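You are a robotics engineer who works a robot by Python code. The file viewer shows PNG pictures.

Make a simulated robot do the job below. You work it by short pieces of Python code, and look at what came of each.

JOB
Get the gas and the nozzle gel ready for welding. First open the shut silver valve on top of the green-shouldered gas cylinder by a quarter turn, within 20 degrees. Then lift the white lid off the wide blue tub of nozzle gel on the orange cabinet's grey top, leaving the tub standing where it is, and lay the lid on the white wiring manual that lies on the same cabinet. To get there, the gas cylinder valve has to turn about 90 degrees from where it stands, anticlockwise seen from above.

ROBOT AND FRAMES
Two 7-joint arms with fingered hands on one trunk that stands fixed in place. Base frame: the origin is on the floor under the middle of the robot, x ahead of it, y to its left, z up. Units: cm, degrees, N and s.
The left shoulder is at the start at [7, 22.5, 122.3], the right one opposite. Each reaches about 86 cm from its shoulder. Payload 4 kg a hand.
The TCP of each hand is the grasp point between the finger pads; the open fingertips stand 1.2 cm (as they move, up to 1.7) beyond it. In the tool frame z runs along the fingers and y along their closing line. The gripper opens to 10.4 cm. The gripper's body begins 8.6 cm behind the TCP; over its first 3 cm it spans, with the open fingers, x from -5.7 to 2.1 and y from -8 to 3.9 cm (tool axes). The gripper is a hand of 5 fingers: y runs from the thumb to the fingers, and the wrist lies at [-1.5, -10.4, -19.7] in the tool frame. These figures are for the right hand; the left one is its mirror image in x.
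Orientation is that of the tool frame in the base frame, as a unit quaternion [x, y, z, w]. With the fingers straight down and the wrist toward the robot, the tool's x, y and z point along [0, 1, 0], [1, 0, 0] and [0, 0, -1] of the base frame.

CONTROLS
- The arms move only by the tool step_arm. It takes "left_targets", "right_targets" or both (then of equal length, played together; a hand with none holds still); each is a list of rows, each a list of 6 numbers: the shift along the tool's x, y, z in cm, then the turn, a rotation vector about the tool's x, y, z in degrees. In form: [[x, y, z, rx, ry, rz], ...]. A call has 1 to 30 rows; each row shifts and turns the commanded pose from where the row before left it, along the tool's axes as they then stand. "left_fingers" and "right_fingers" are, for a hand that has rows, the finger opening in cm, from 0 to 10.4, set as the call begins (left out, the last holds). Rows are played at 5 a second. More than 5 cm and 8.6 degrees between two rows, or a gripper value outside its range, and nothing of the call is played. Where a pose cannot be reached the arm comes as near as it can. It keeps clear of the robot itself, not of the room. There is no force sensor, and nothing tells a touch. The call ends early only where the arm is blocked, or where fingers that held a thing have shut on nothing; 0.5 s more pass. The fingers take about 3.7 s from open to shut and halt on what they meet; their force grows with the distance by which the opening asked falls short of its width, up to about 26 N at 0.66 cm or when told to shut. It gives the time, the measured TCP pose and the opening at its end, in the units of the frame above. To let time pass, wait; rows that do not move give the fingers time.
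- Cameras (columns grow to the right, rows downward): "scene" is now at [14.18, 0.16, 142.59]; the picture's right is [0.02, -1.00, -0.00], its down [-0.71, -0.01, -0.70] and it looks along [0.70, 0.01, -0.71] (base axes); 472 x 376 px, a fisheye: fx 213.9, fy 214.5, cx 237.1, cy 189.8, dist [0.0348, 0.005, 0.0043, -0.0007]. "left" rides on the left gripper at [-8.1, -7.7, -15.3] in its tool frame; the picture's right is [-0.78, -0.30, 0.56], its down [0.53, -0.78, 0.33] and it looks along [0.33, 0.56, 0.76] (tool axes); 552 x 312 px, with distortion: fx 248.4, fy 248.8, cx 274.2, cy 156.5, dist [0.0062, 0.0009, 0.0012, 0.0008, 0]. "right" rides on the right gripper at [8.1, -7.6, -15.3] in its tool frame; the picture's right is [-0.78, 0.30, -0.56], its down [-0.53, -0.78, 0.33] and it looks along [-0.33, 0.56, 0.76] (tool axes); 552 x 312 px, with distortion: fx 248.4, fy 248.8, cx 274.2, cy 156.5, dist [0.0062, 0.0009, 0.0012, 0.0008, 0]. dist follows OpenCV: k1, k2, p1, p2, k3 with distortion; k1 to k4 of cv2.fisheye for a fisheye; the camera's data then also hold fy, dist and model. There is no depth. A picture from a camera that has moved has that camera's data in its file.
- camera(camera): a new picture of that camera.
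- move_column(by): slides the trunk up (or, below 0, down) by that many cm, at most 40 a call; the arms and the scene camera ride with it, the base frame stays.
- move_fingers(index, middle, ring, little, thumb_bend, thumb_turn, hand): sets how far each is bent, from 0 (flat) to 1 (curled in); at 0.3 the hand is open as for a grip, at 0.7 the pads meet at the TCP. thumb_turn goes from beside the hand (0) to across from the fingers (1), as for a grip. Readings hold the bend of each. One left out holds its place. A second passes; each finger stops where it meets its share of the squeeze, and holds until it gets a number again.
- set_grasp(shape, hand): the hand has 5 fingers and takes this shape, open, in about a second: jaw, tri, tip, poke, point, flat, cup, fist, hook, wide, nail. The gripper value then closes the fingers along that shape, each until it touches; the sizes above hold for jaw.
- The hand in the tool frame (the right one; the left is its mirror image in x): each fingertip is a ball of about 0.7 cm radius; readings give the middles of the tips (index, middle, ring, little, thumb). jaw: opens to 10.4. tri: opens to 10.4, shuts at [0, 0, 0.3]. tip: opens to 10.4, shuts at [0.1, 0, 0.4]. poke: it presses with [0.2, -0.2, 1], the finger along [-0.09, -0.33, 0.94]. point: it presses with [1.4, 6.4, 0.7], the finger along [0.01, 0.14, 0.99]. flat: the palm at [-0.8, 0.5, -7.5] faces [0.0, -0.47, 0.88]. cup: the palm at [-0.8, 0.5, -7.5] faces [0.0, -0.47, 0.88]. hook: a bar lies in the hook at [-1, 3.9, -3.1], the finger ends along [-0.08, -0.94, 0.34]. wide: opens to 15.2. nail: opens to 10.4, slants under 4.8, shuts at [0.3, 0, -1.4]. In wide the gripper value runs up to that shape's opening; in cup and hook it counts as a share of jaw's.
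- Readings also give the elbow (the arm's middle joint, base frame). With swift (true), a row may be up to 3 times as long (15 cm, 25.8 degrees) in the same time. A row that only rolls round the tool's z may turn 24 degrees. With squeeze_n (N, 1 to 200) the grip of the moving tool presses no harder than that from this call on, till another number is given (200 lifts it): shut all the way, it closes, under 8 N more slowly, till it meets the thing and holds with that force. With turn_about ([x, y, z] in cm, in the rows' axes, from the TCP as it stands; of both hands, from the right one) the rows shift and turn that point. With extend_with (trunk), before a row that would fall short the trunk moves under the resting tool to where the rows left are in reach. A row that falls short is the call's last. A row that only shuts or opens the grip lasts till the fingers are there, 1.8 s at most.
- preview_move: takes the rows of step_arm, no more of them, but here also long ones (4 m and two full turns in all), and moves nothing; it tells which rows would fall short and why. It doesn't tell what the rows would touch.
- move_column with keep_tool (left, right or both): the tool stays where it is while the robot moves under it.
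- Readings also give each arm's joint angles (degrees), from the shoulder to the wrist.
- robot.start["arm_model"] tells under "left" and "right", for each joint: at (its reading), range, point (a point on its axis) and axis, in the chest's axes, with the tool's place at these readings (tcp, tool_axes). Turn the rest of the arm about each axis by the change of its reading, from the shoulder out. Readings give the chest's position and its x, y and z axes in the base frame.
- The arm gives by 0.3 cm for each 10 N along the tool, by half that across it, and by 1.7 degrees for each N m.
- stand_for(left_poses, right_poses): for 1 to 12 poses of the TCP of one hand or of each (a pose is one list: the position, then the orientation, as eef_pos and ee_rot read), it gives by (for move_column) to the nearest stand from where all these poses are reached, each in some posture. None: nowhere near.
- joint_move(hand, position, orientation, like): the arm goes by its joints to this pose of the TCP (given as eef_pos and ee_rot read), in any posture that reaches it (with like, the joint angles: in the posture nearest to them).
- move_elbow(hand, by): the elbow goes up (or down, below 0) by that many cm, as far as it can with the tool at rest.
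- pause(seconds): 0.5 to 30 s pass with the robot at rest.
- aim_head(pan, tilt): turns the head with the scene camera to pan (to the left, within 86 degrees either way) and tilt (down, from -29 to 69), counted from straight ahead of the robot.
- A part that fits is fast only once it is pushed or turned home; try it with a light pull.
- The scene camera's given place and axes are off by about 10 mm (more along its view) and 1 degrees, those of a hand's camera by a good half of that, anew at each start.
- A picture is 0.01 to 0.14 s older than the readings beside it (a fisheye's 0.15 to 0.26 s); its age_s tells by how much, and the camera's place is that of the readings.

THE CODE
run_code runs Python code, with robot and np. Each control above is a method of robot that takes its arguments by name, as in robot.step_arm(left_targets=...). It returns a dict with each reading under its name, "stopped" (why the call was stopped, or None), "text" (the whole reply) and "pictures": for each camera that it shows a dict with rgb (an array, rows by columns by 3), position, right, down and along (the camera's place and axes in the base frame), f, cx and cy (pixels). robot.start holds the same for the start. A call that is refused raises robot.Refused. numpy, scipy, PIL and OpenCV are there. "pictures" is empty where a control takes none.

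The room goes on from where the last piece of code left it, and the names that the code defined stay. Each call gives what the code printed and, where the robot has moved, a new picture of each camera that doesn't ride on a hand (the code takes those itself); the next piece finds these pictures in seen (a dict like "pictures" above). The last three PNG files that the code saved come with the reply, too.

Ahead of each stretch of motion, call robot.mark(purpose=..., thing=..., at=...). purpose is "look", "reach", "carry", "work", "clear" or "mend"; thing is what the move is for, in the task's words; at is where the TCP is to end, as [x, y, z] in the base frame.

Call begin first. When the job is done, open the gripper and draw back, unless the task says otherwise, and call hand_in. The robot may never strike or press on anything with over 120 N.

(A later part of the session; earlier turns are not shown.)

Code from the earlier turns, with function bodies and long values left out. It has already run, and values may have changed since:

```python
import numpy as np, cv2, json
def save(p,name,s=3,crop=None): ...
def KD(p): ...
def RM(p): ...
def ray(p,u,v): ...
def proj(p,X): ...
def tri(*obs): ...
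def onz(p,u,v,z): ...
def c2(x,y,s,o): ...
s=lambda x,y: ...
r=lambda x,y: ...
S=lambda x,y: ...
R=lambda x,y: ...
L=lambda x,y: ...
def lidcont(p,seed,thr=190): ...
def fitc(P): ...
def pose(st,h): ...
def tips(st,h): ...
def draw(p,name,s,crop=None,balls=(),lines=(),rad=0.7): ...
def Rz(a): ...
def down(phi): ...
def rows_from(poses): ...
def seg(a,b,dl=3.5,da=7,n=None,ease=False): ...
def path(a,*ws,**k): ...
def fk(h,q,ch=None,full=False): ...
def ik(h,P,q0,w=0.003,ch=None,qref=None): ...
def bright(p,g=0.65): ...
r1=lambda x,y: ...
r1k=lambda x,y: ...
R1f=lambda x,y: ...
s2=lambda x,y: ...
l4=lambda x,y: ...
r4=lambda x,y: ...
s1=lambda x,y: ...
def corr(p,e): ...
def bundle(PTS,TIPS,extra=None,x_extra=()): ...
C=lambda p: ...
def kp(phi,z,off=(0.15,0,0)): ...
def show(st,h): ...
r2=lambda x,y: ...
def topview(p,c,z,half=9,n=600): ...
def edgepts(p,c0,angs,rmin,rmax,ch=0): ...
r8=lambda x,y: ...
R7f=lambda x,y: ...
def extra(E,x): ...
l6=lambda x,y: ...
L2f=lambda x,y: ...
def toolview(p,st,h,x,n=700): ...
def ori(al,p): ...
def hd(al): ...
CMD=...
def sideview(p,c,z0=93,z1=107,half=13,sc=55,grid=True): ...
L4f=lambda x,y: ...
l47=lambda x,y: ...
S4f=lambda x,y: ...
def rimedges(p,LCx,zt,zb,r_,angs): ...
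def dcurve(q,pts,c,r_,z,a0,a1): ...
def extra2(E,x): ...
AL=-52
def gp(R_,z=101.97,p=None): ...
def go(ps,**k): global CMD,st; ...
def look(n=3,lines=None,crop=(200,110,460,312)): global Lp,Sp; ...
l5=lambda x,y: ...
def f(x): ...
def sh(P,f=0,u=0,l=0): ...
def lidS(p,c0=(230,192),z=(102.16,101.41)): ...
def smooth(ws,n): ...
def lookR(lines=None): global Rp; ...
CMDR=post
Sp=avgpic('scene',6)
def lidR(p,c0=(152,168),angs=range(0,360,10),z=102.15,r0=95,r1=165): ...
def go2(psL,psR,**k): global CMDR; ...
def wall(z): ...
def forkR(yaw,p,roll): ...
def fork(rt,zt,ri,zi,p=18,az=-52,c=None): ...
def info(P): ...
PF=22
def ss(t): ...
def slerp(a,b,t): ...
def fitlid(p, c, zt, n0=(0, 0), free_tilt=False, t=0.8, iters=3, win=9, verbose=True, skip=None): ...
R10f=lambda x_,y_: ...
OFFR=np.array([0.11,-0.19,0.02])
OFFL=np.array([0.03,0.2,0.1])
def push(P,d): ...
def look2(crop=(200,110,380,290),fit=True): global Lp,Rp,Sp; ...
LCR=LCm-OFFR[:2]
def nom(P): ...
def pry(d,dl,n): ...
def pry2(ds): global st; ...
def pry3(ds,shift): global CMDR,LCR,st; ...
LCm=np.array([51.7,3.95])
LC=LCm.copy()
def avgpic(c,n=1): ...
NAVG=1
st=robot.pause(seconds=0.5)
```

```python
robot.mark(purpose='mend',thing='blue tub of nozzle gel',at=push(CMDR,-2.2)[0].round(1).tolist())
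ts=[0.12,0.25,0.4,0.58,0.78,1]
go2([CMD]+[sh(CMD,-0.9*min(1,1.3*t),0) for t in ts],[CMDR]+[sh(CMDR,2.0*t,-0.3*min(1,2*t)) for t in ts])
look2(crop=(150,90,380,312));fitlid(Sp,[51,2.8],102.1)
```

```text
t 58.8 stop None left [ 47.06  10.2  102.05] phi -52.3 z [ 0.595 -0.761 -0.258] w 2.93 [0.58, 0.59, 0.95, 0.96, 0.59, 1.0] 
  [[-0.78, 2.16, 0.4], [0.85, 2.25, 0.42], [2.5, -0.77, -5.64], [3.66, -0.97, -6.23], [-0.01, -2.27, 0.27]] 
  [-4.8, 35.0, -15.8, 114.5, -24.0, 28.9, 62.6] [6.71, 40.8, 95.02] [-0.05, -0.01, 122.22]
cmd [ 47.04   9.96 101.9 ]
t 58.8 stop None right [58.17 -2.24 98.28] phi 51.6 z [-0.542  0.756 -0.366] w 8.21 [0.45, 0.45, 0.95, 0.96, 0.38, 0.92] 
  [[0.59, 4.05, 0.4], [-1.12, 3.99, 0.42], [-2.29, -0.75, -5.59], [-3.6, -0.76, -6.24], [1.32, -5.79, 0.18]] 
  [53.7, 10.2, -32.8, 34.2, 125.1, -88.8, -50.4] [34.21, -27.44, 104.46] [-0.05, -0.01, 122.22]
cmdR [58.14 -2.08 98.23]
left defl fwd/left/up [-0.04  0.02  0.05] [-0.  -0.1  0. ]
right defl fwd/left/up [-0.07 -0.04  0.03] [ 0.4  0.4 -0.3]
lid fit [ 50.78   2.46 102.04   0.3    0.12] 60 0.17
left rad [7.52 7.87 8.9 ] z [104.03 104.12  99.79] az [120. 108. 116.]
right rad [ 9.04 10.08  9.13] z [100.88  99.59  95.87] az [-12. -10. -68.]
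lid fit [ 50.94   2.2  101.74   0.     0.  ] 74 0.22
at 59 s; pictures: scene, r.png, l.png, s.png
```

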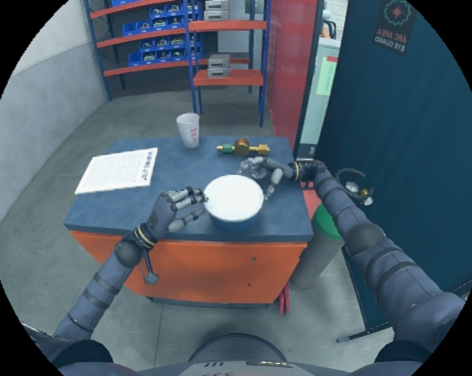

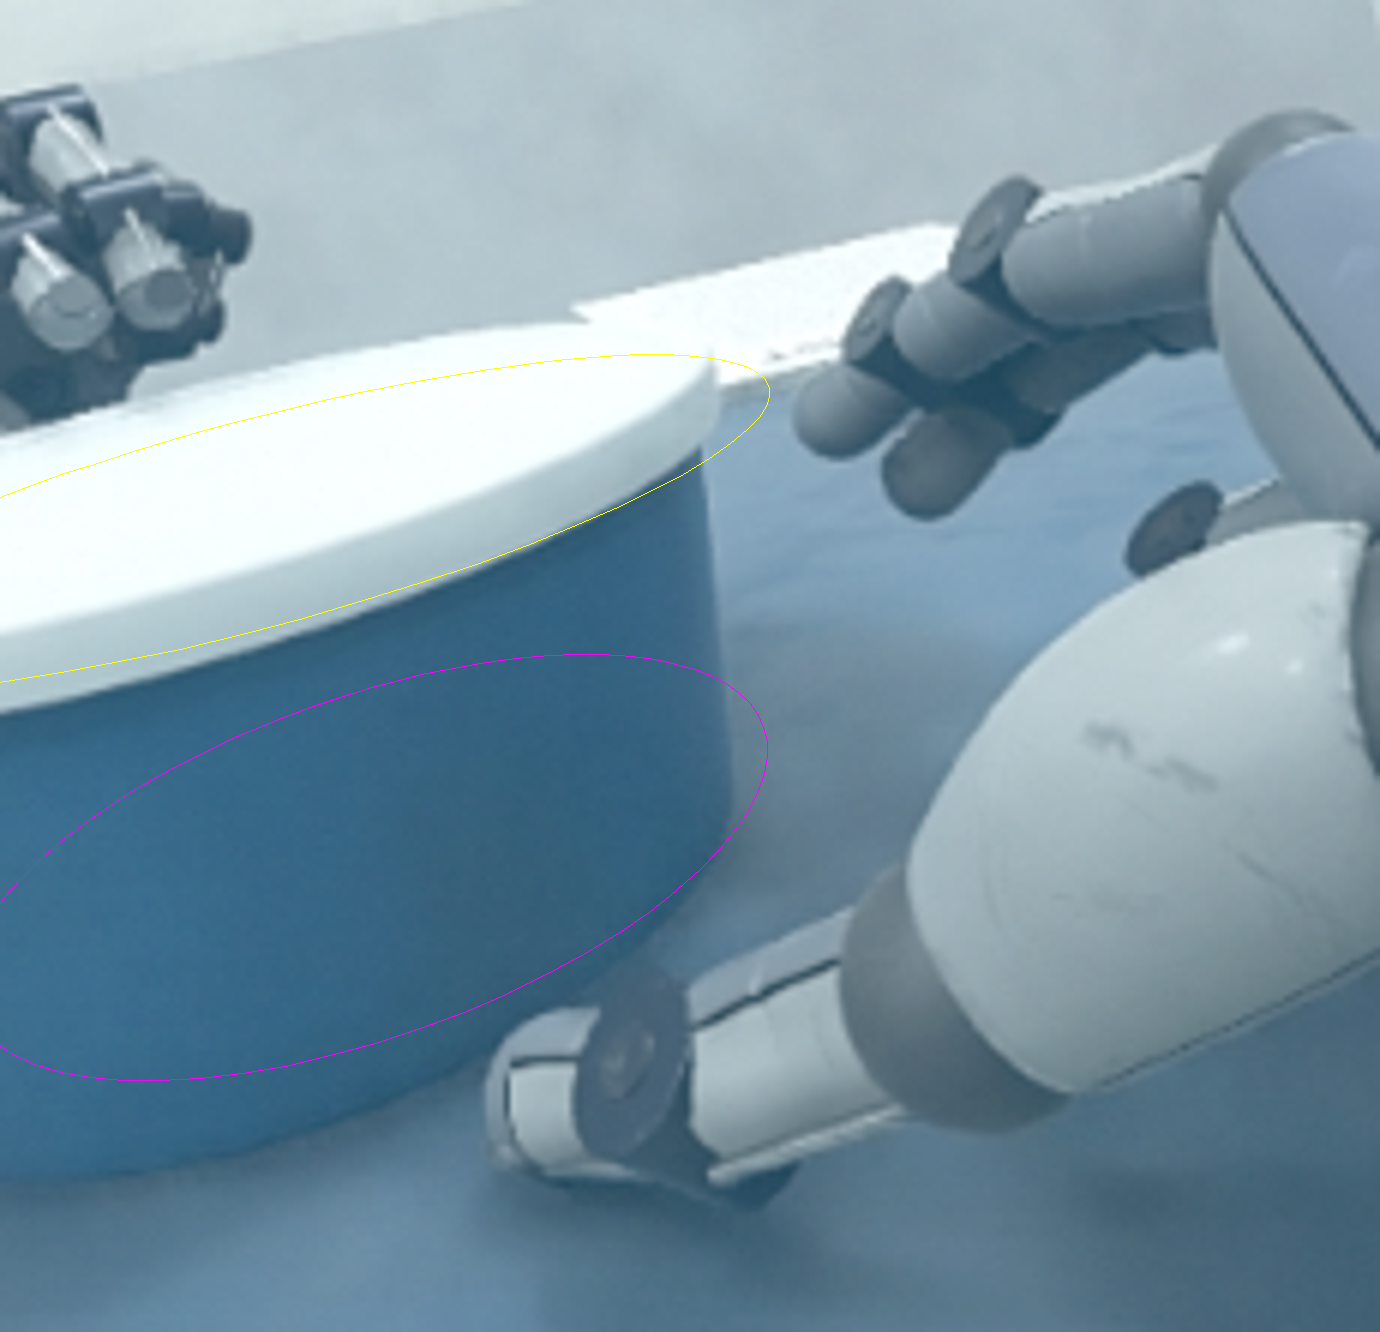

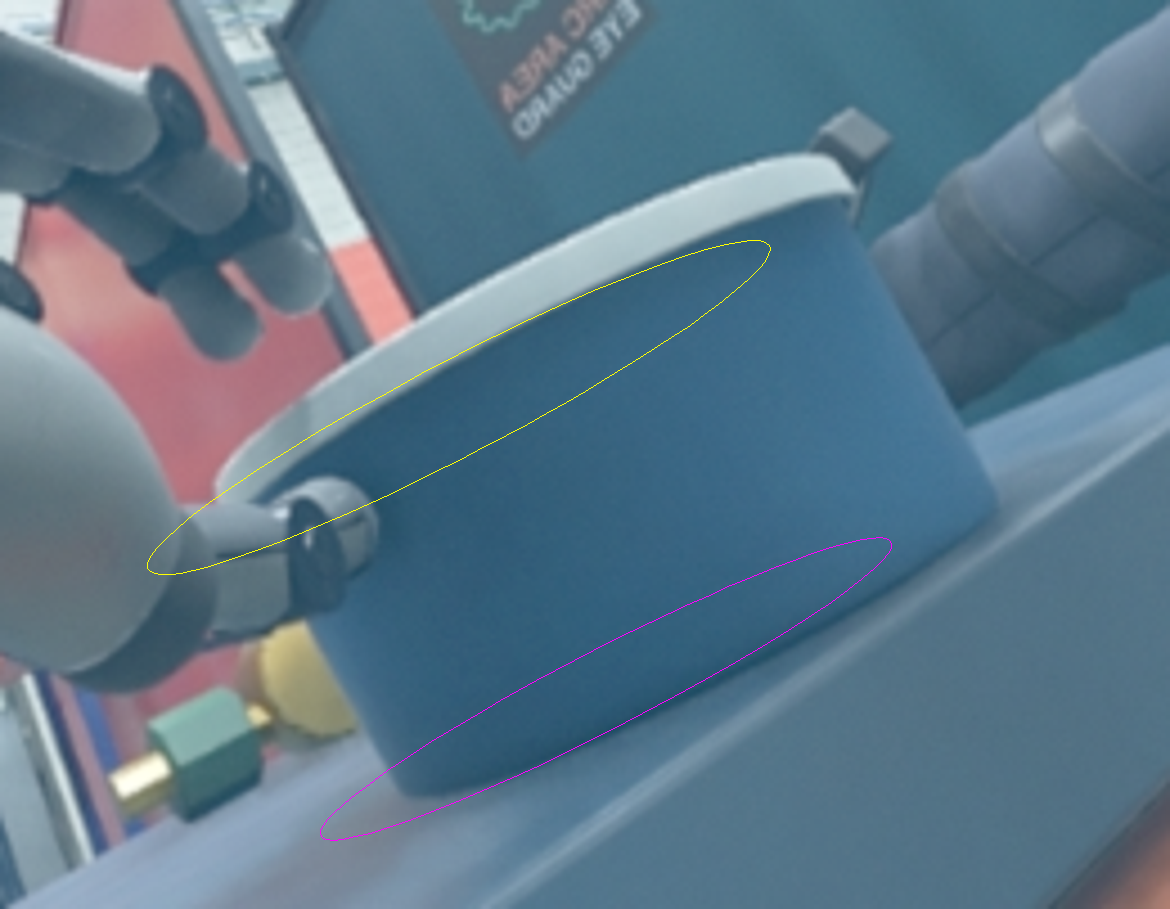

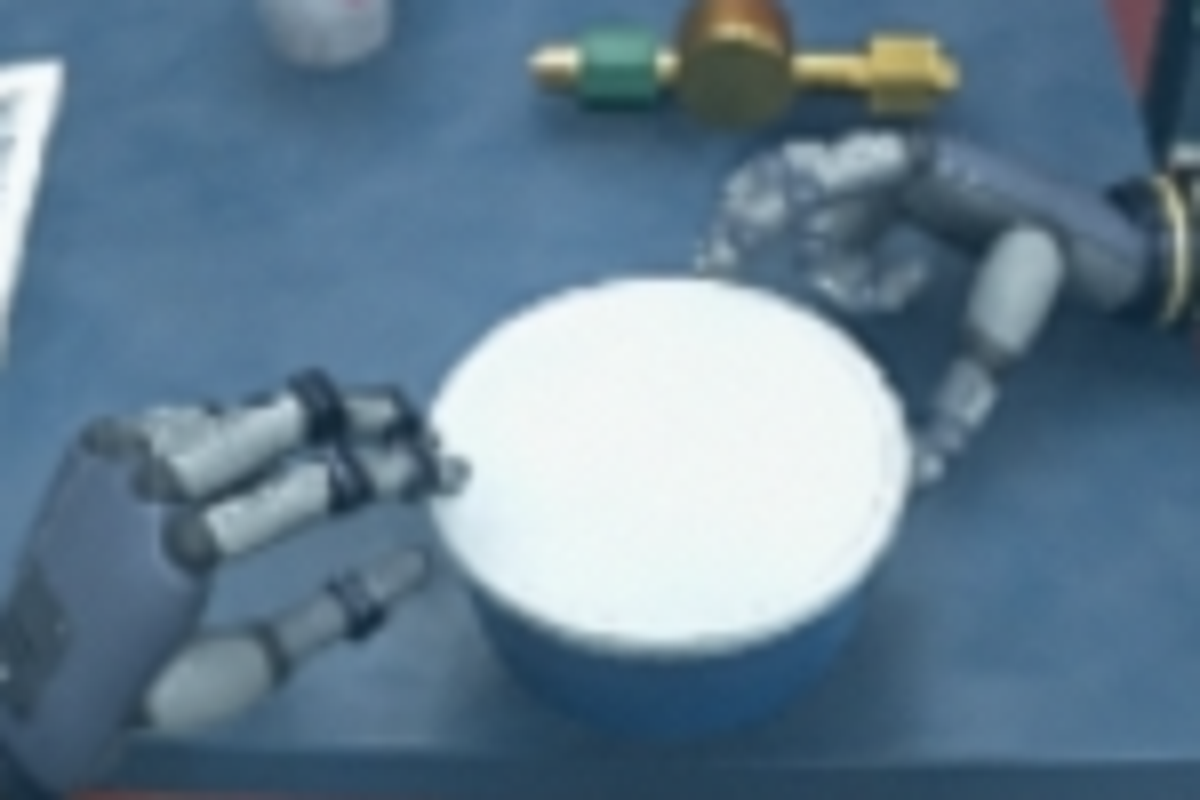

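```python
NAVG=2
LCm=np.array([50.85,2.4]);LCR=LCm-OFFR[:2];LC=np.array([50.75,2.32])
TH=np.array([0,-2.1,0.33]);IX=np.array([0.88,2.0,0.38]);PF=34;AZ=-62
F0=fork(7.88,99.45,7.8,100.15,p=PF,az=AZ)
preR=(F0[0]+0.9*hd(AZ)+[0,0,0.1],F0[1])
def gpl(R_,z,p): return (np.r_[LC,z]-R_*hd(AL)-OFFL,ori(AL,p))
preL=gpl(7.1,102.1,35)
psR=smooth([CMDR,(CMDR[0]+[0.2,-1.2,1.6],slerp(CMDR[1],preR[1],0.35)),(preR[0]+1.0*hd(AZ)+[0,0,0.6],slerp(CMDR[1],preR[1],0.8)),preR],12)
psL=smooth([CMD,gpl(8.0,102.15,25),preL],12)
pv=robot.preview_move(left_targets=rows_from(psL),right_targets=rows_from(psR));print(pv['text'],np.linalg.norm(np.array(rows_from(psR))[:,3:],axis=1).max(),preR[0])
if 'short' not in pv['text']:
    robot.mark(purpose='mend',thing='blue tub of nozzle gel',at=F0[0].round(1).tolist())
    go2(psL,psR,left_fingers=4.0,right_fingers=2.6);print(st['right_shape'])
    look2(crop=(150,90,380,312))
```

```text
every row is in reach
left fingertips at the last pose, as now bent (base frame): [[46.7, 6.1, 103.7], [48.0, 7.1, 103.7], [45.3, 13.3, 104.7], [45.8, 14.5, 104.9], [45.7, 8.7, 100.0]]
right fingertips at the last pose, as now bent (base frame): [[59.6, -1.3, 100.0], [60.1, -2.1, 98.6], [59.8, -9.5, 100.9], [60.4, -10.5, 100.2], [51.7, -7.0, 100.8]] 5.441018902192483 [56.70484439 -4.11876361 99.73371756]
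t 61.7 stop None left [ 46.37   7.81 102.1 ] phi -52.1 z [ 0.505 -0.644 -0.574] w 3.8 [0.54, 0.55, 0.95, 0.96, 0.55, 1.0] 
  [[-0.83, 2.78, 0.41], [0.77, 2.69, 0.37], [2.5, -0.77, -5.64], [3.66, -0.97, -6.23], [-0.01, -2.83, 0.33]] 
  [16.8, 58.2, -42.2, 126.8, -24.4, -0.5, 77.1] [13.71, 49.8, 104.88] [-0.03, -0.02, 122.27]
cmd [ 46.35   7.71 102.  ]
t 61.7 stop None right [56.71 -4.4  99.8 ] phi 37.1 z [-0.502  0.664 -0.554] w 2.61 [0.6, 0.6, 0.95, 0.96, 0.6, 1.0] 
  [[0.86, 2.08, 0.41], [-0.88, 2.06, 0.43], [-2.48, -0.7, -5.57], [-3.69, -0.72, -6.16], [0.01, -2.08, 0.3]] 
  [52.6, 30.4, -47.4, 74.7, 108.5, -64.9, 3.8] [31.19, -37.83, 105.64] [-0.03, -0.02, 122.27]
cmdR [56.7  -4.12 99.73]
tri
left defl fwd/left/up [ 0.08 -0.07 -0.  ] [ 0.1 -0.   0.1]
right defl fwd/left/up [ 0.01 -0.14  0.05] [0.3 0.3 0.1]
lid fit [ 50.66   2.44 101.93   0.26   0.05] 74 0.13
left rad [5.02 5.07 8.23] z [104.14 104.09  99.59] az [138. 120. 129.]
right rad [8.74 9.64 8.96] z [100.29  98.83  99.64] az [-34. -36. -62.]
at 62 s; pictures: scene, r.png, l.png, s.png
```

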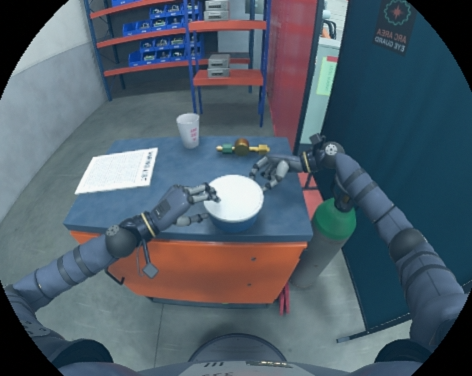

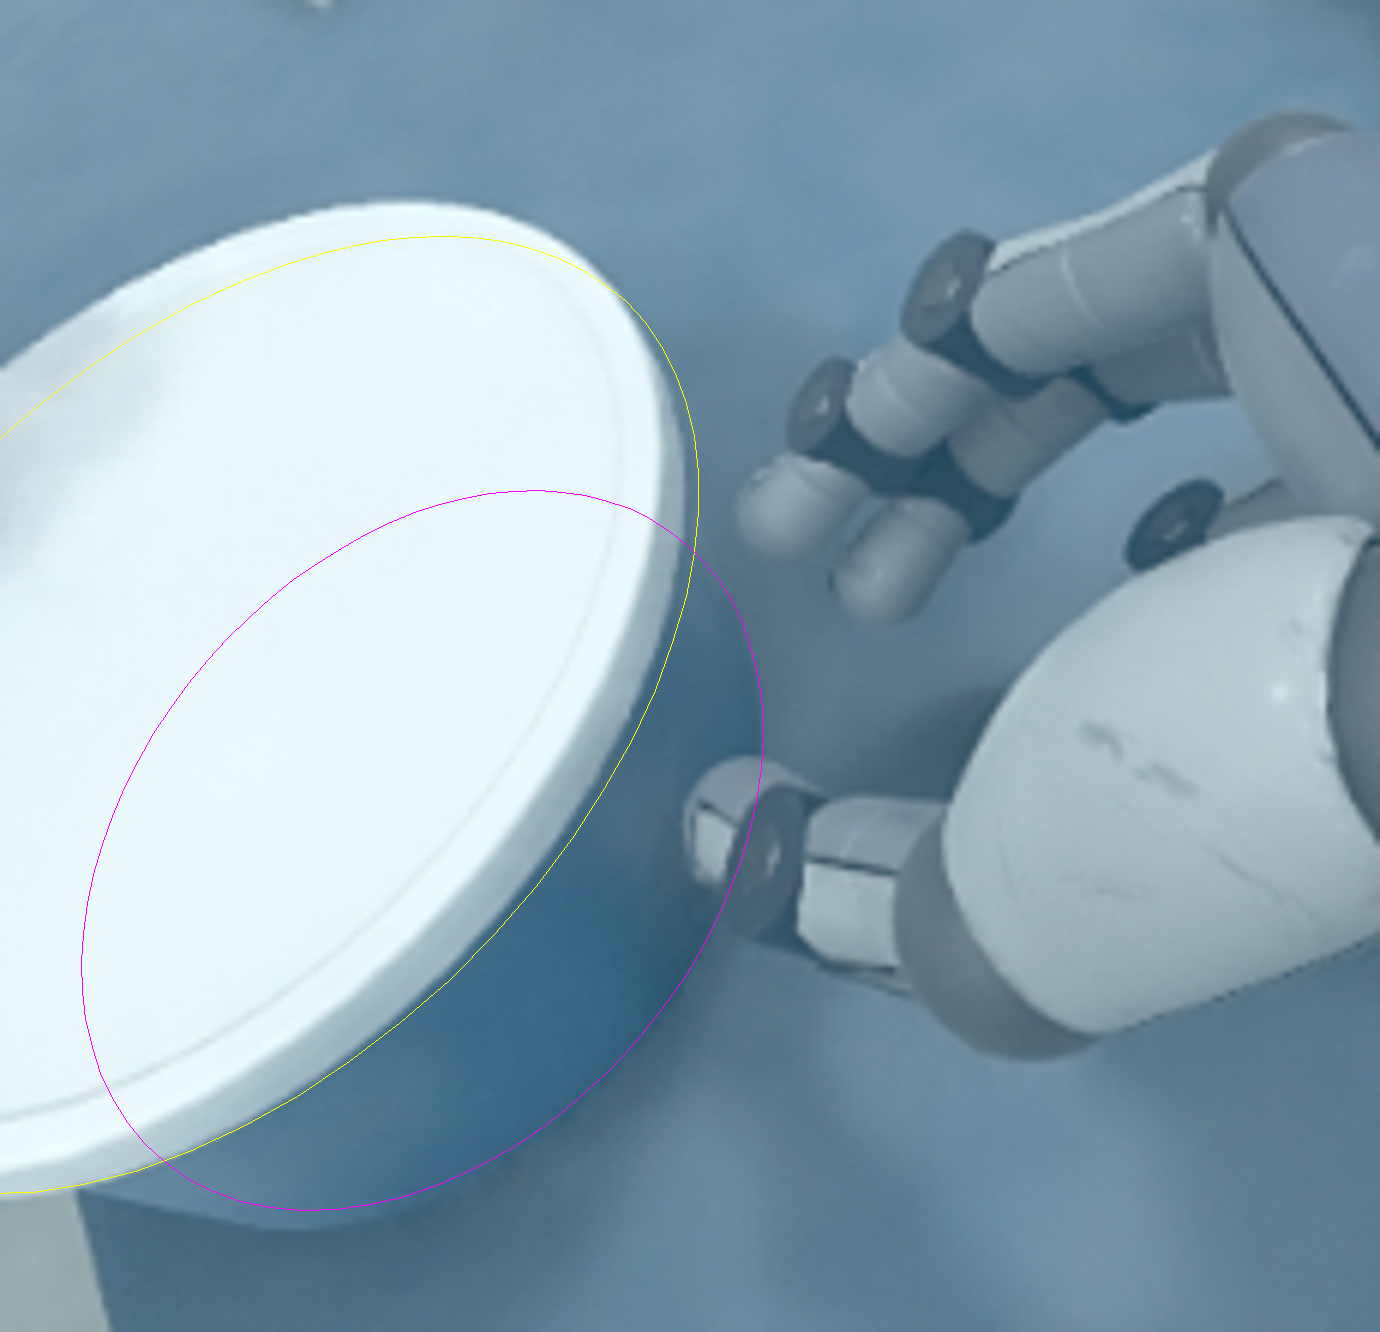

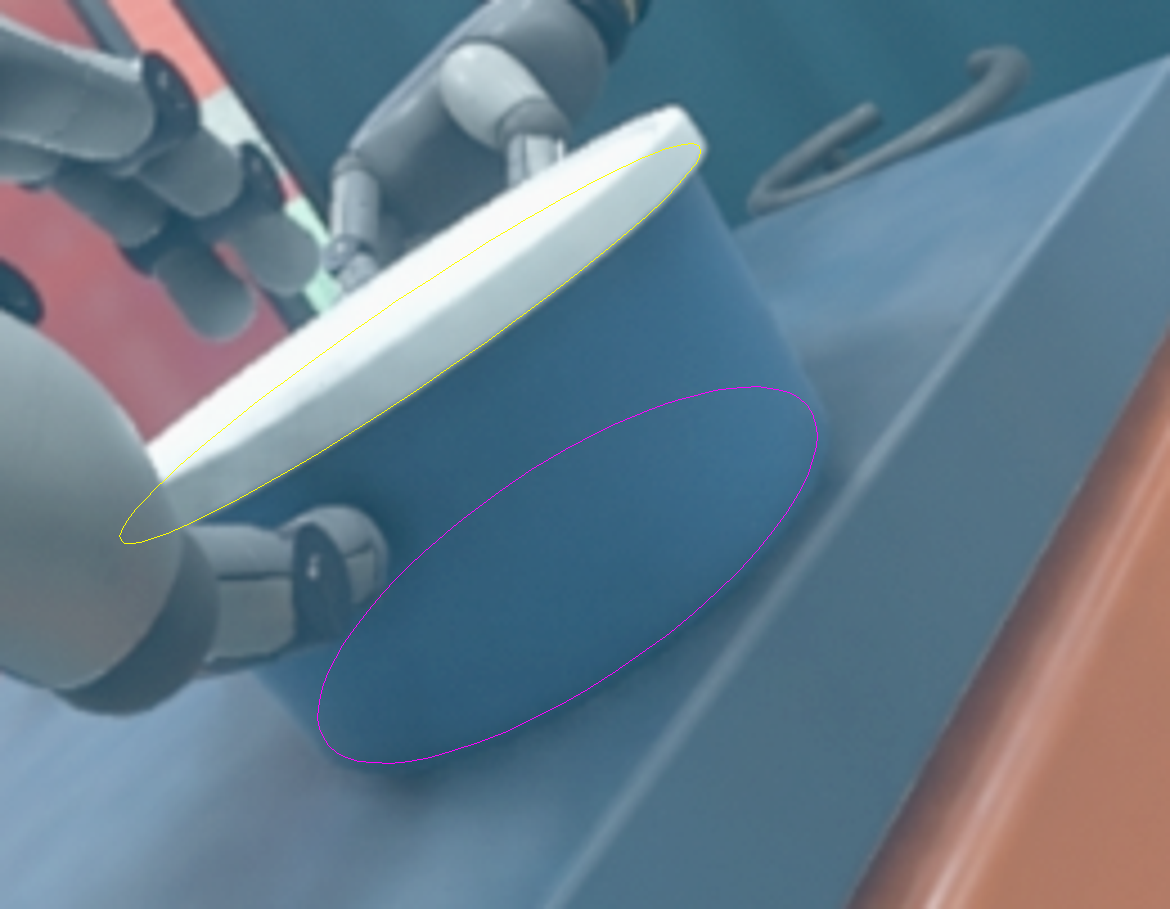

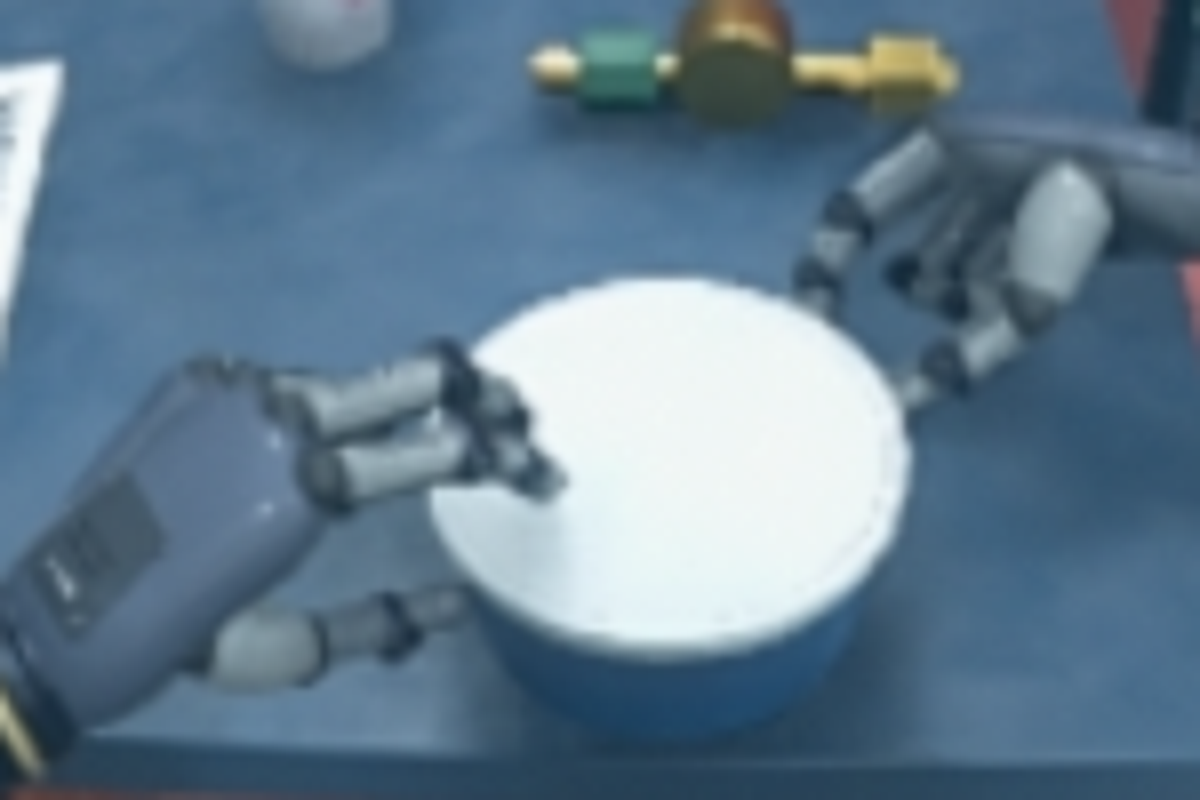

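```python
NAVG=1
OFFL=np.array([0.02,0.13,0.1]);OFFR=np.array([0.04,-0.25,0.05])
F0=fork(7.75,99.4,7.8,100.15,p=PF,az=AZ)
def pushR(P,d,u): return (P[0]-d*hd(AZ+4)+[0,0,u],P[1])
robot.mark(purpose='work',thing='blue tub of nozzle gel',at=F0[0].round(1).tolist())
ts=[0.3,0.6,0.85,1]
psR=path(CMDR,F0,n=3)+[pushR(F0,0.85*t,-0.55*t) for t in ts]
psL=[CMD]+[sh(CMD,0.1*i) for i in (1,2,3)]+[sh(CMD,0.3+0.75*t,-0.5*t) for t in ts]
go2(psL,psR);look2(crop=(150,90,380,312))
```

```text
t 63.5 stop None left [ 46.76   7.3  101.78] phi -52.0 z [ 0.503 -0.639 -0.582] w 4.18 [0.54, 0.55, 0.95, 0.96, 0.52, 1.0] 
  [[-0.83, 2.78, 0.41], [0.77, 2.69, 0.37], [2.5, -0.77, -5.64], [3.66, -0.97, -6.23], [0.13, -2.91, 0.31]] 
  [19.1, 57.4, -44.8, 125.9, -24.2, -1.4, 76.8] [14.45, 49.59, 105.0] [-0.13, -0.04, 122.28]
cmd [ 47.     6.89 101.5 ]
t 63.5 stop None right [56.15 -3.21 99.4 ] phi 35.3 z [-0.474  0.682 -0.558] w 2.44 [0.6, 0.6, 0.95, 0.96, 0.61, 1.0] 
  [[0.78, 1.95, 0.42], [-0.88, 2.06, 0.43], [-2.48, -0.7, -5.57], [-3.69, -0.72, -6.16], [-0.42, -2.14, 0.33]] 
  [51.4, 31.1, -48.8, 78.0, 107.3, -60.5, 5.8] [30.25, -38.45, 105.19] [-0.13, -0.04, 122.28]
cmdR [55.8  -2.54 99.06]
left defl fwd/left/up [-0.38 -0.03  0.18] [0.5 0.3 0.1]
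right defl fwd/left/up [ 0.52 -0.01  0.29] [ 0.1  0.  -0. ]
lid fit [ 50.61   2.47 101.96   0.46   0.15] 68 0.15
left rad [4.32 4.37 7.62] z [103.8  103.75  99.23] az [140. 119. 127.]
right rad [7.74 8.63 7.85] z [99.84 98.46 98.84] az [-30. -32. -61.]
at 63 s; pictures: scene, r.png, l.png, s.png
```

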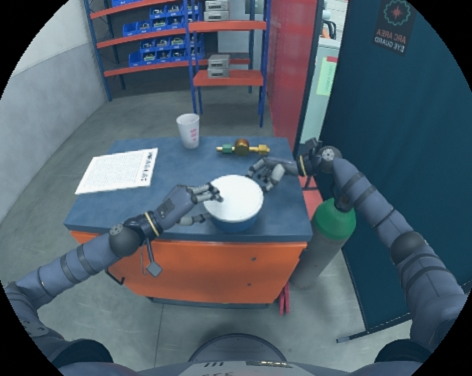

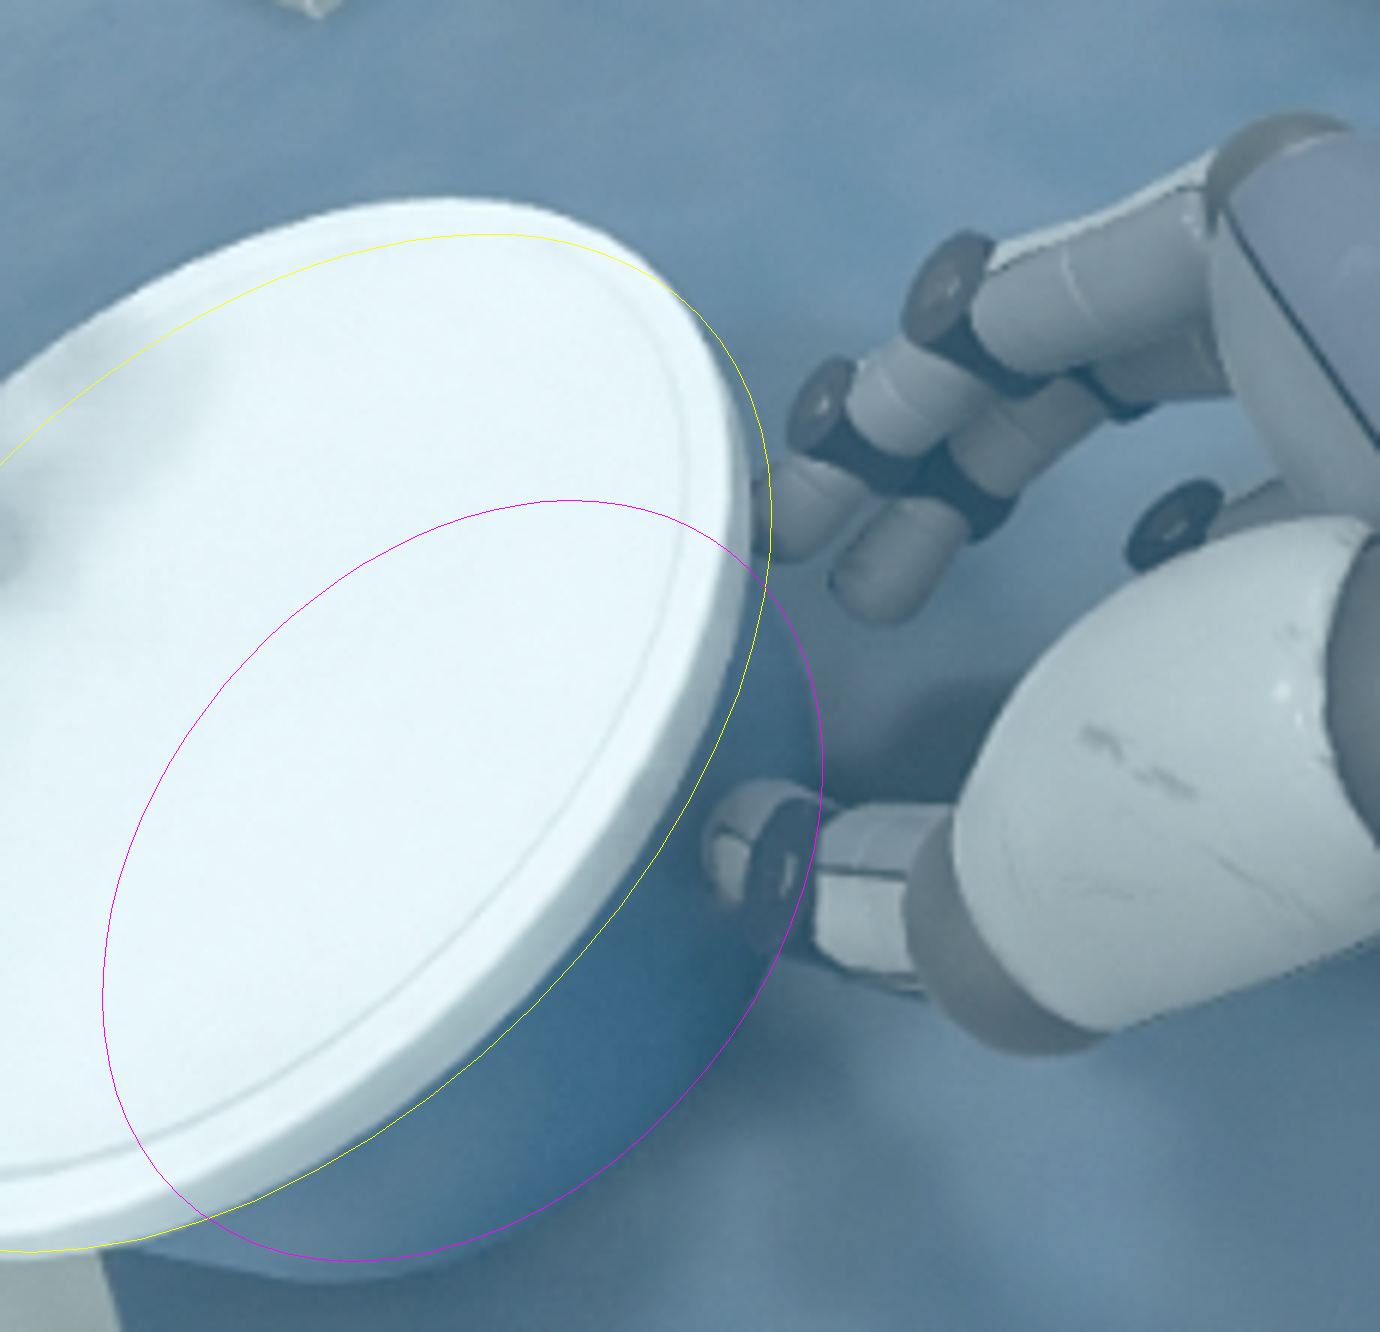

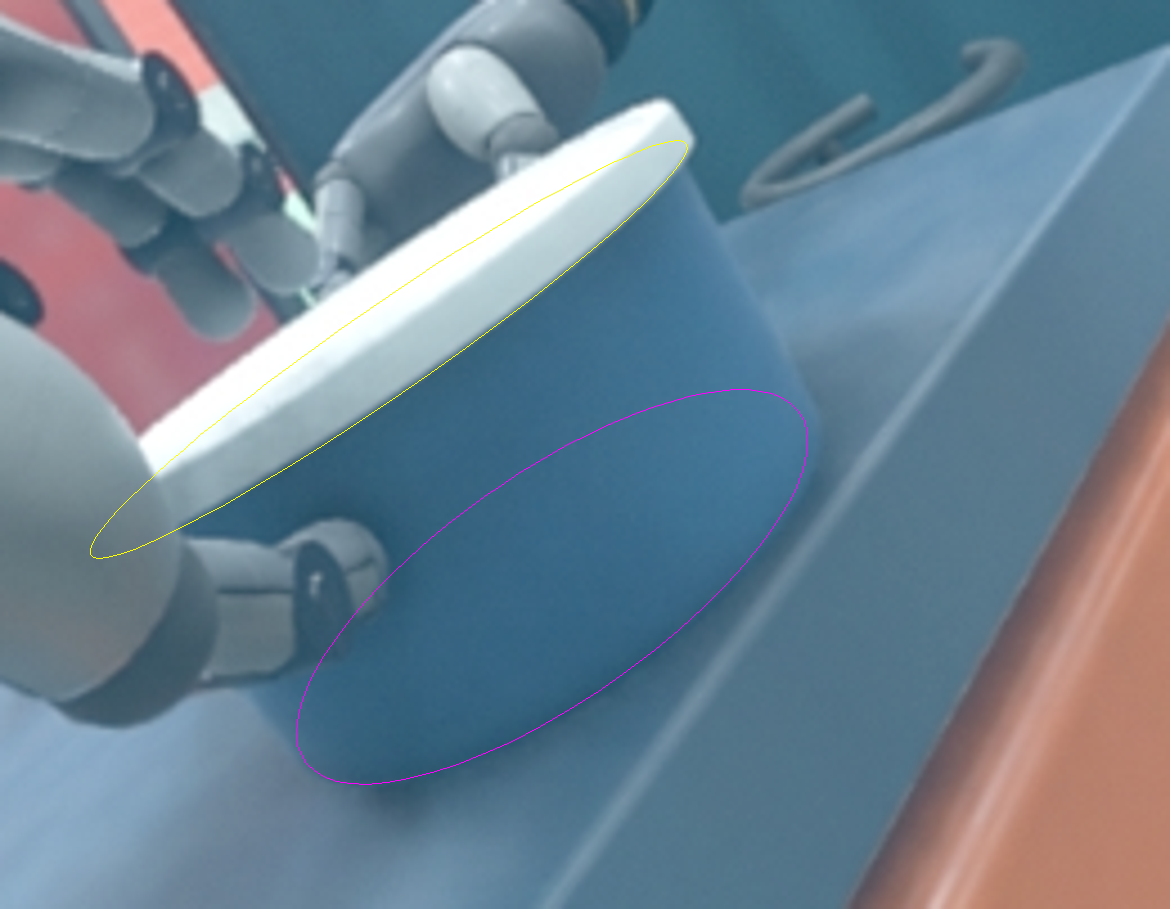

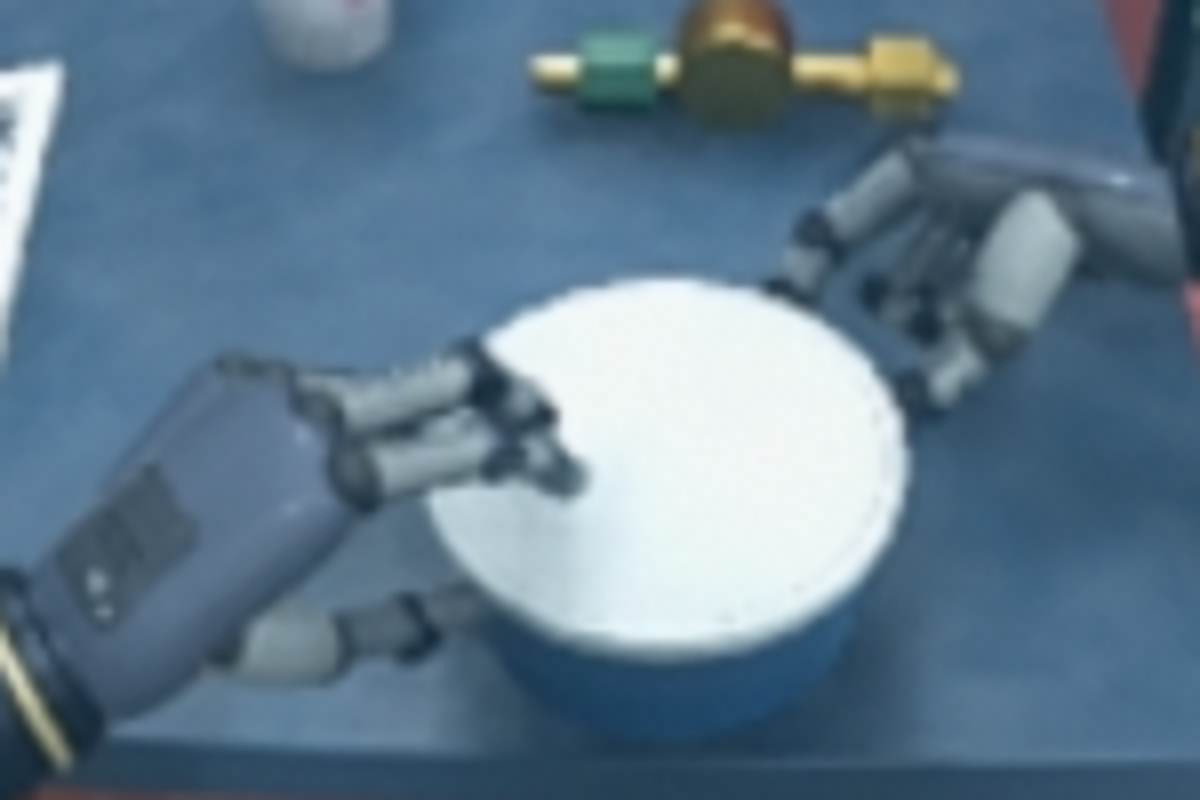

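```python
LCm=np.array([50.63,2.46]);LCR=LCm-OFFR[:2];LC=LCm.copy()
def pry(d,dl,n):
    n0=nom(CMDR);print('nom',n0.round(2))
    ts=np.arange(1,n+1)/n
    go2([CMD]+[sh(CMD,*(np.array(dl)*t)) for t in ts],[CMDR]+[fork(*(n0+np.array(d)*t)[:4],p=PF,az=n0[4]+d[4]*t) for t in ts])
robot.mark(purpose='work',thing='white lid of the nozzle gel tub',at=CMDR[0].round(1).tolist())
pry([-0.7,-0.25,-0.55,0.3,0],[0.5,-0.25],5)
look2(crop=(150,90,380,312))
```

```text
nom [  7.08  98.85   7.24  99.6  -61.86]
t 65.0 stop None left [ 46.85   7.15 101.67] phi -52.1 z [ 0.501 -0.633 -0.59 ] w 4.24 [0.54, 0.55, 0.95, 0.96, 0.51, 1.0] 
  [[-0.83, 2.78, 0.41], [0.77, 2.69, 0.37], [2.5, -0.77, -5.64], [3.66, -0.97, -6.23], [0.07, -3.07, 0.34]] 
  [20.7, 57.9, -46.5, 125.9, -23.8, -2.3, 76.9] [14.75, 49.66, 105.37] [-0.21, -0.11, 122.48]
cmd [ 47.3    6.49 101.25]
t 65.0 stop None right [56.1  -3.4  99.39] phi 33.7 z [-0.385  0.73  -0.564] w 2.57 [0.59, 0.6, 0.95, 0.96, 0.6, 1.0] 
  [[0.88, 2.14, 0.41], [-0.88, 2.06, 0.43], [-2.48, -0.7, -5.57], [-3.69, -0.72, -6.16], [-0.23, -2.14, 0.34]] 
  [46.8, 32.3, -45.5, 81.9, 107.4, -55.1, -0.1] [28.8, -38.74, 103.63] [-0.21, -0.11, 122.48]
cmdR [55.45 -2.   99.1 ]
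left defl fwd/left/up [-0.71 -0.05  0.32] [1.1 0.5 0.2]
right defl fwd/left/up [ 1.28 -0.23  0.24] [-0.3 -0.2 -0.1]
lid fit [ 50.68   2.55 101.77   0.24  -0.07] 70 0.12
left rad [4.13 4.14 7.52] z [103.67 103.63  98.99] az [142. 120. 129.]
right rad [7.83 8.79 7.86] z [100.19  98.74  98.69] az [-32. -34. -63.]
at 65 s; pictures: scene, r.png, l.png, s.png
```

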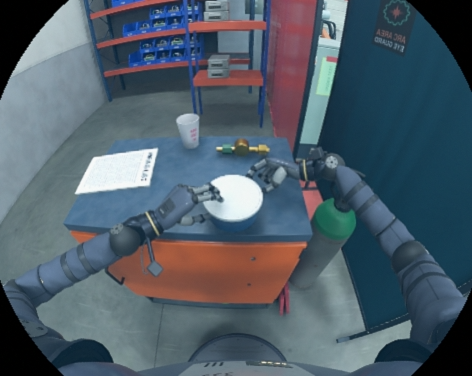

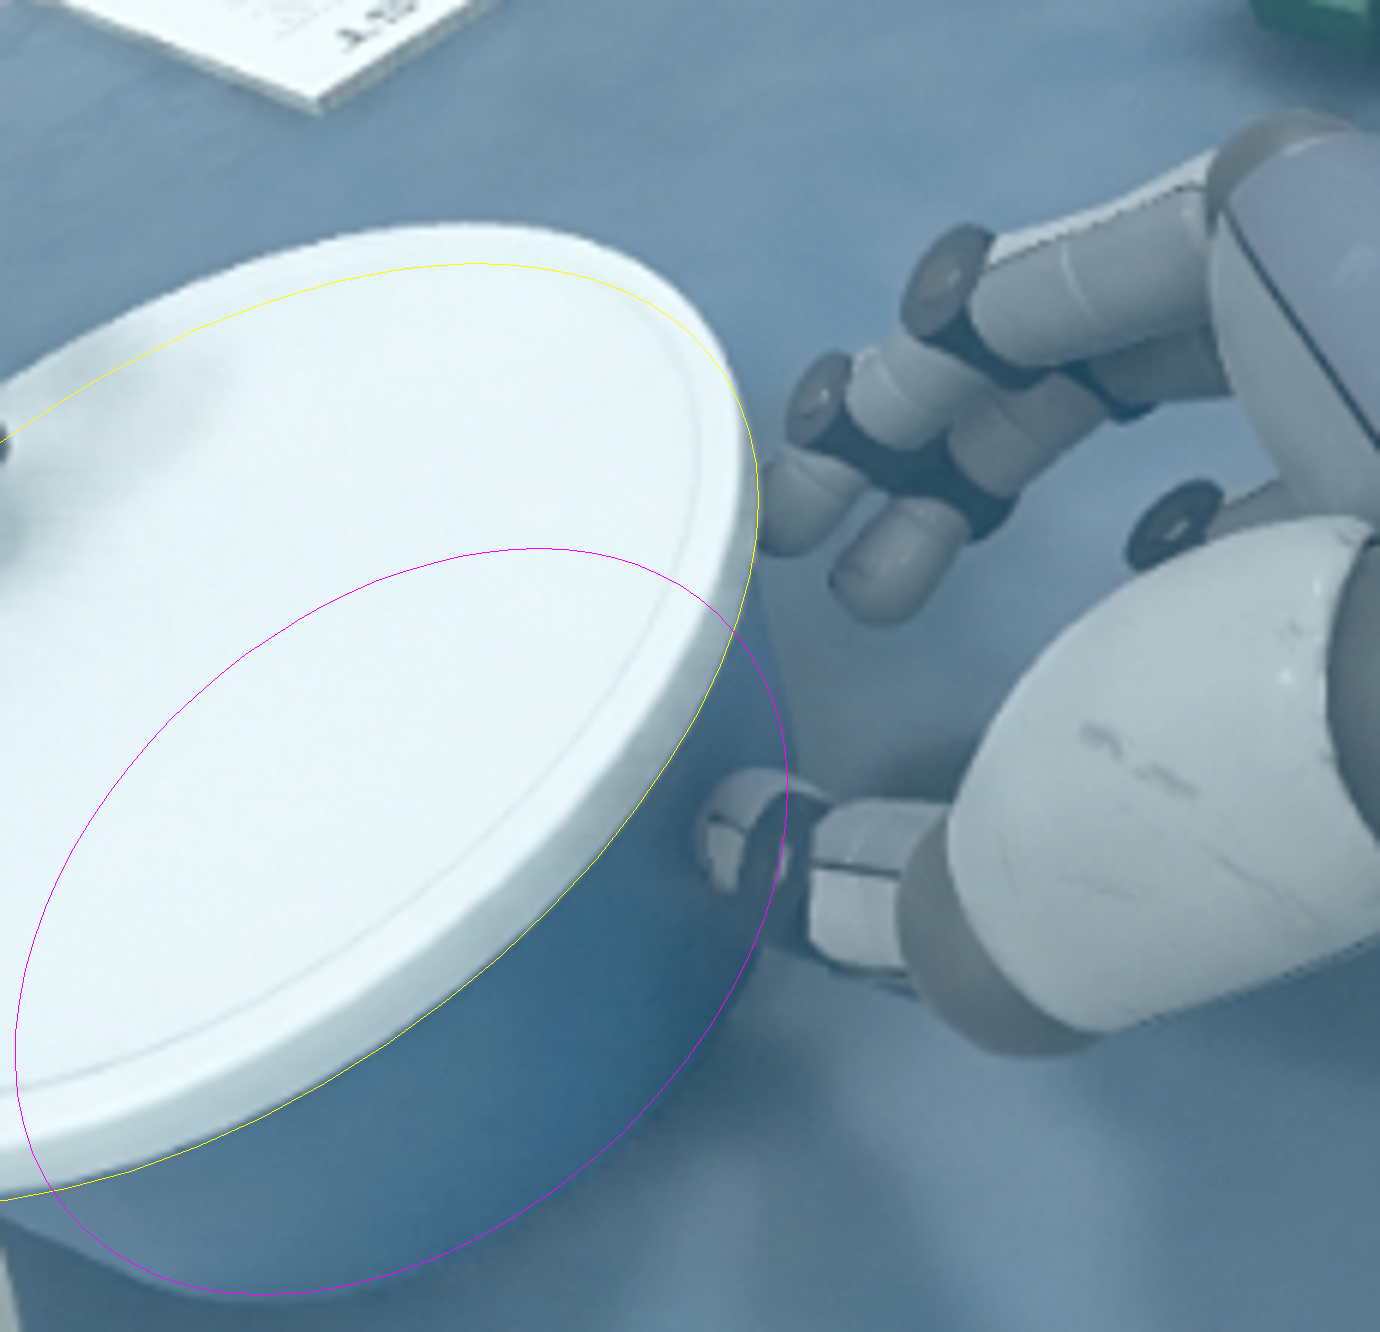

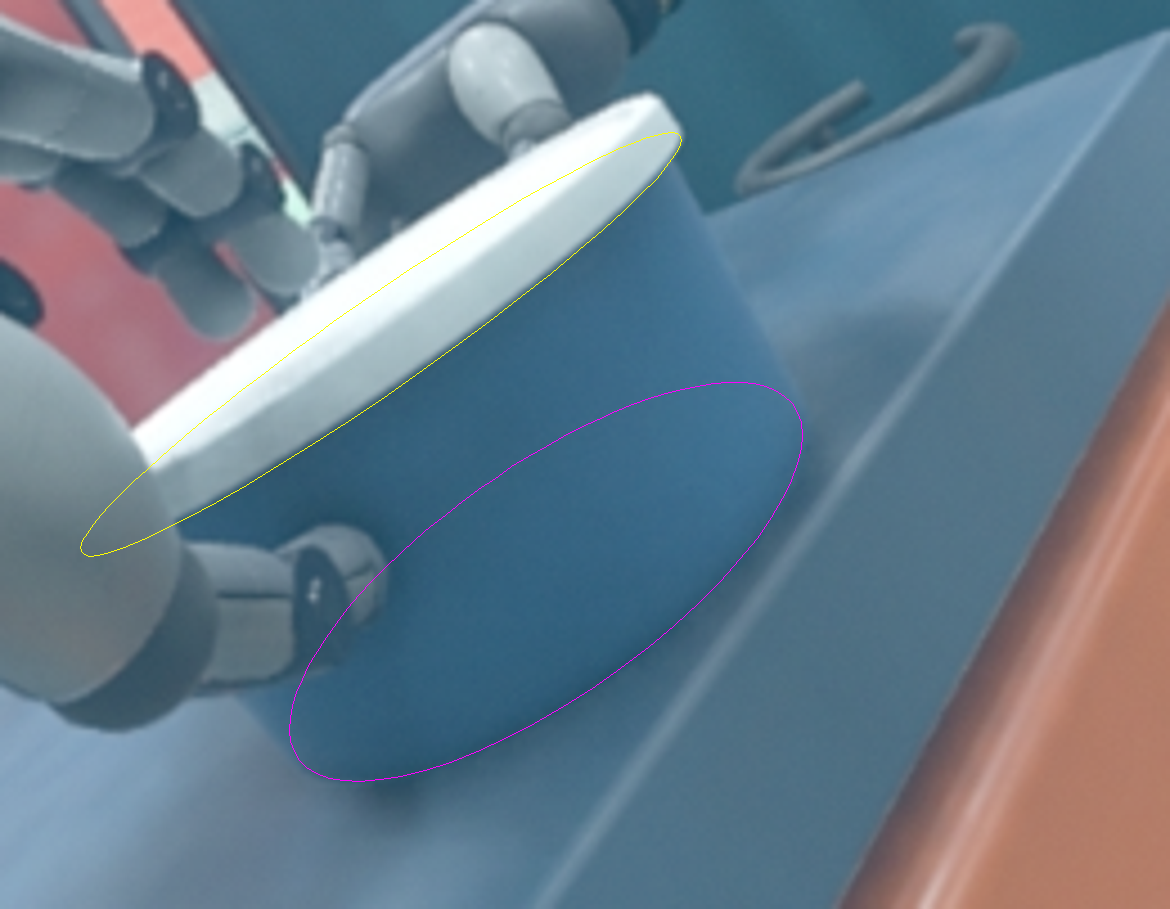

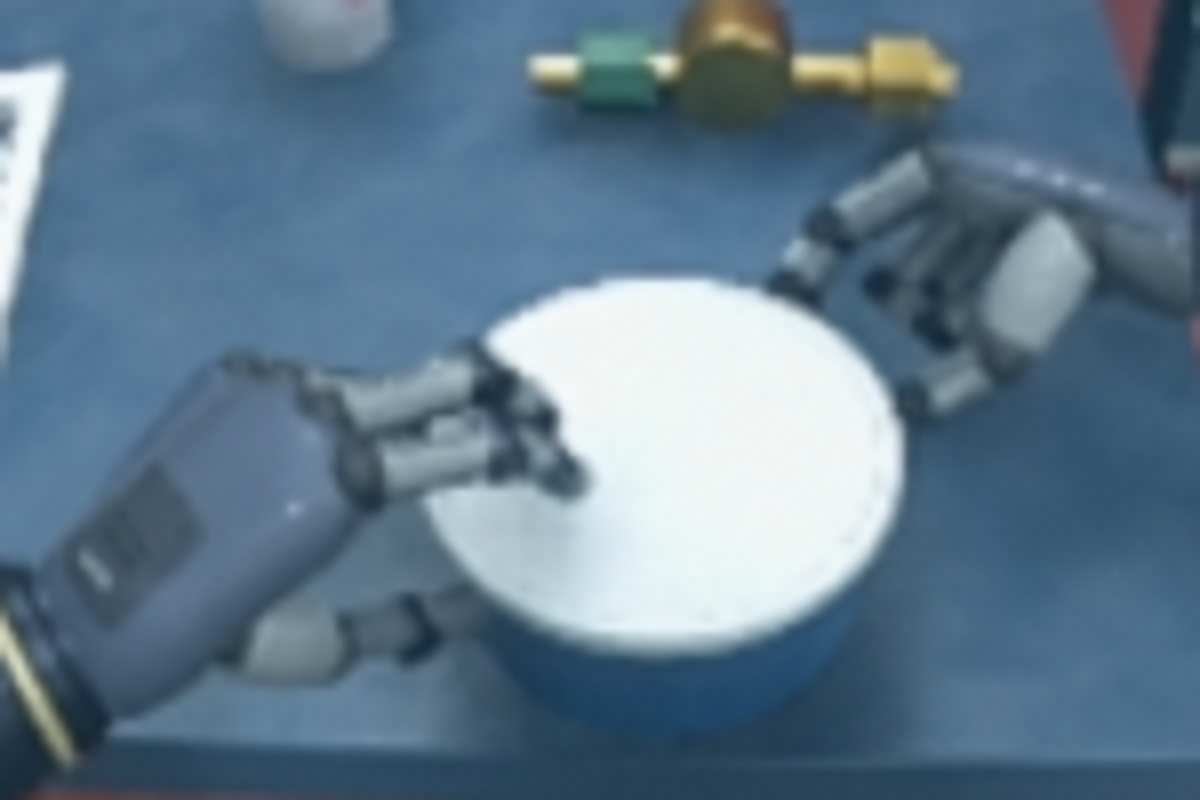

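```python
pry2([[0,0,-0.12,0.08,0],[0,-0.03,-0.2,0.2,0],[0,-0.08,-0.24,0.37,0],[0,-0.14,-0.27,0.54,0],[0,-0.2,-0.3,0.7,0]])
look2(crop=(150,90,380,312))
```

```text
[  6.38  98.4    6.39 100.6  -61.86]
t 66.5 stop None right [56.1  -3.55 99.54] phi 34.6 z [-0.259  0.781 -0.569] w 2.52 [0.59, 0.6, 0.95, 0.96, 0.61, 0.99] 
  [[0.87, 2.01, 0.45], [-0.88, 2.06, 0.43], [-2.48, -0.7, -5.57], [-3.69, -0.72, -6.16], [0.2, -2.2, 0.41]] 
  [40.0, 31.7, -39.0, 84.6, 110.1, -51.0, -15.6] [26.61, -38.77, 101.37] [-0.13, -0.14, 122.31]
[0.09, -3.09, 0.39]
left defl fwd/left/up [-0.91 -0.    0.18] [1.3 0.7 0.2]
right defl fwd/left/up [ 1.46 -0.14  0.1 ] [-0.8  0.2 -0.5]
lid fit [ 50.9    2.65 101.99   0.2   -0.45] 66 0.11
left rad [4.42 4.36 7.77] z [103.52 103.48  98.81] az [144. 123. 130.]
right rad [7.58 8.8  7.72] z [100.68  99.43  98.63] az [-36. -35. -65.]
at 66 s; pictures: scene, r.png, l.png, s.png
```

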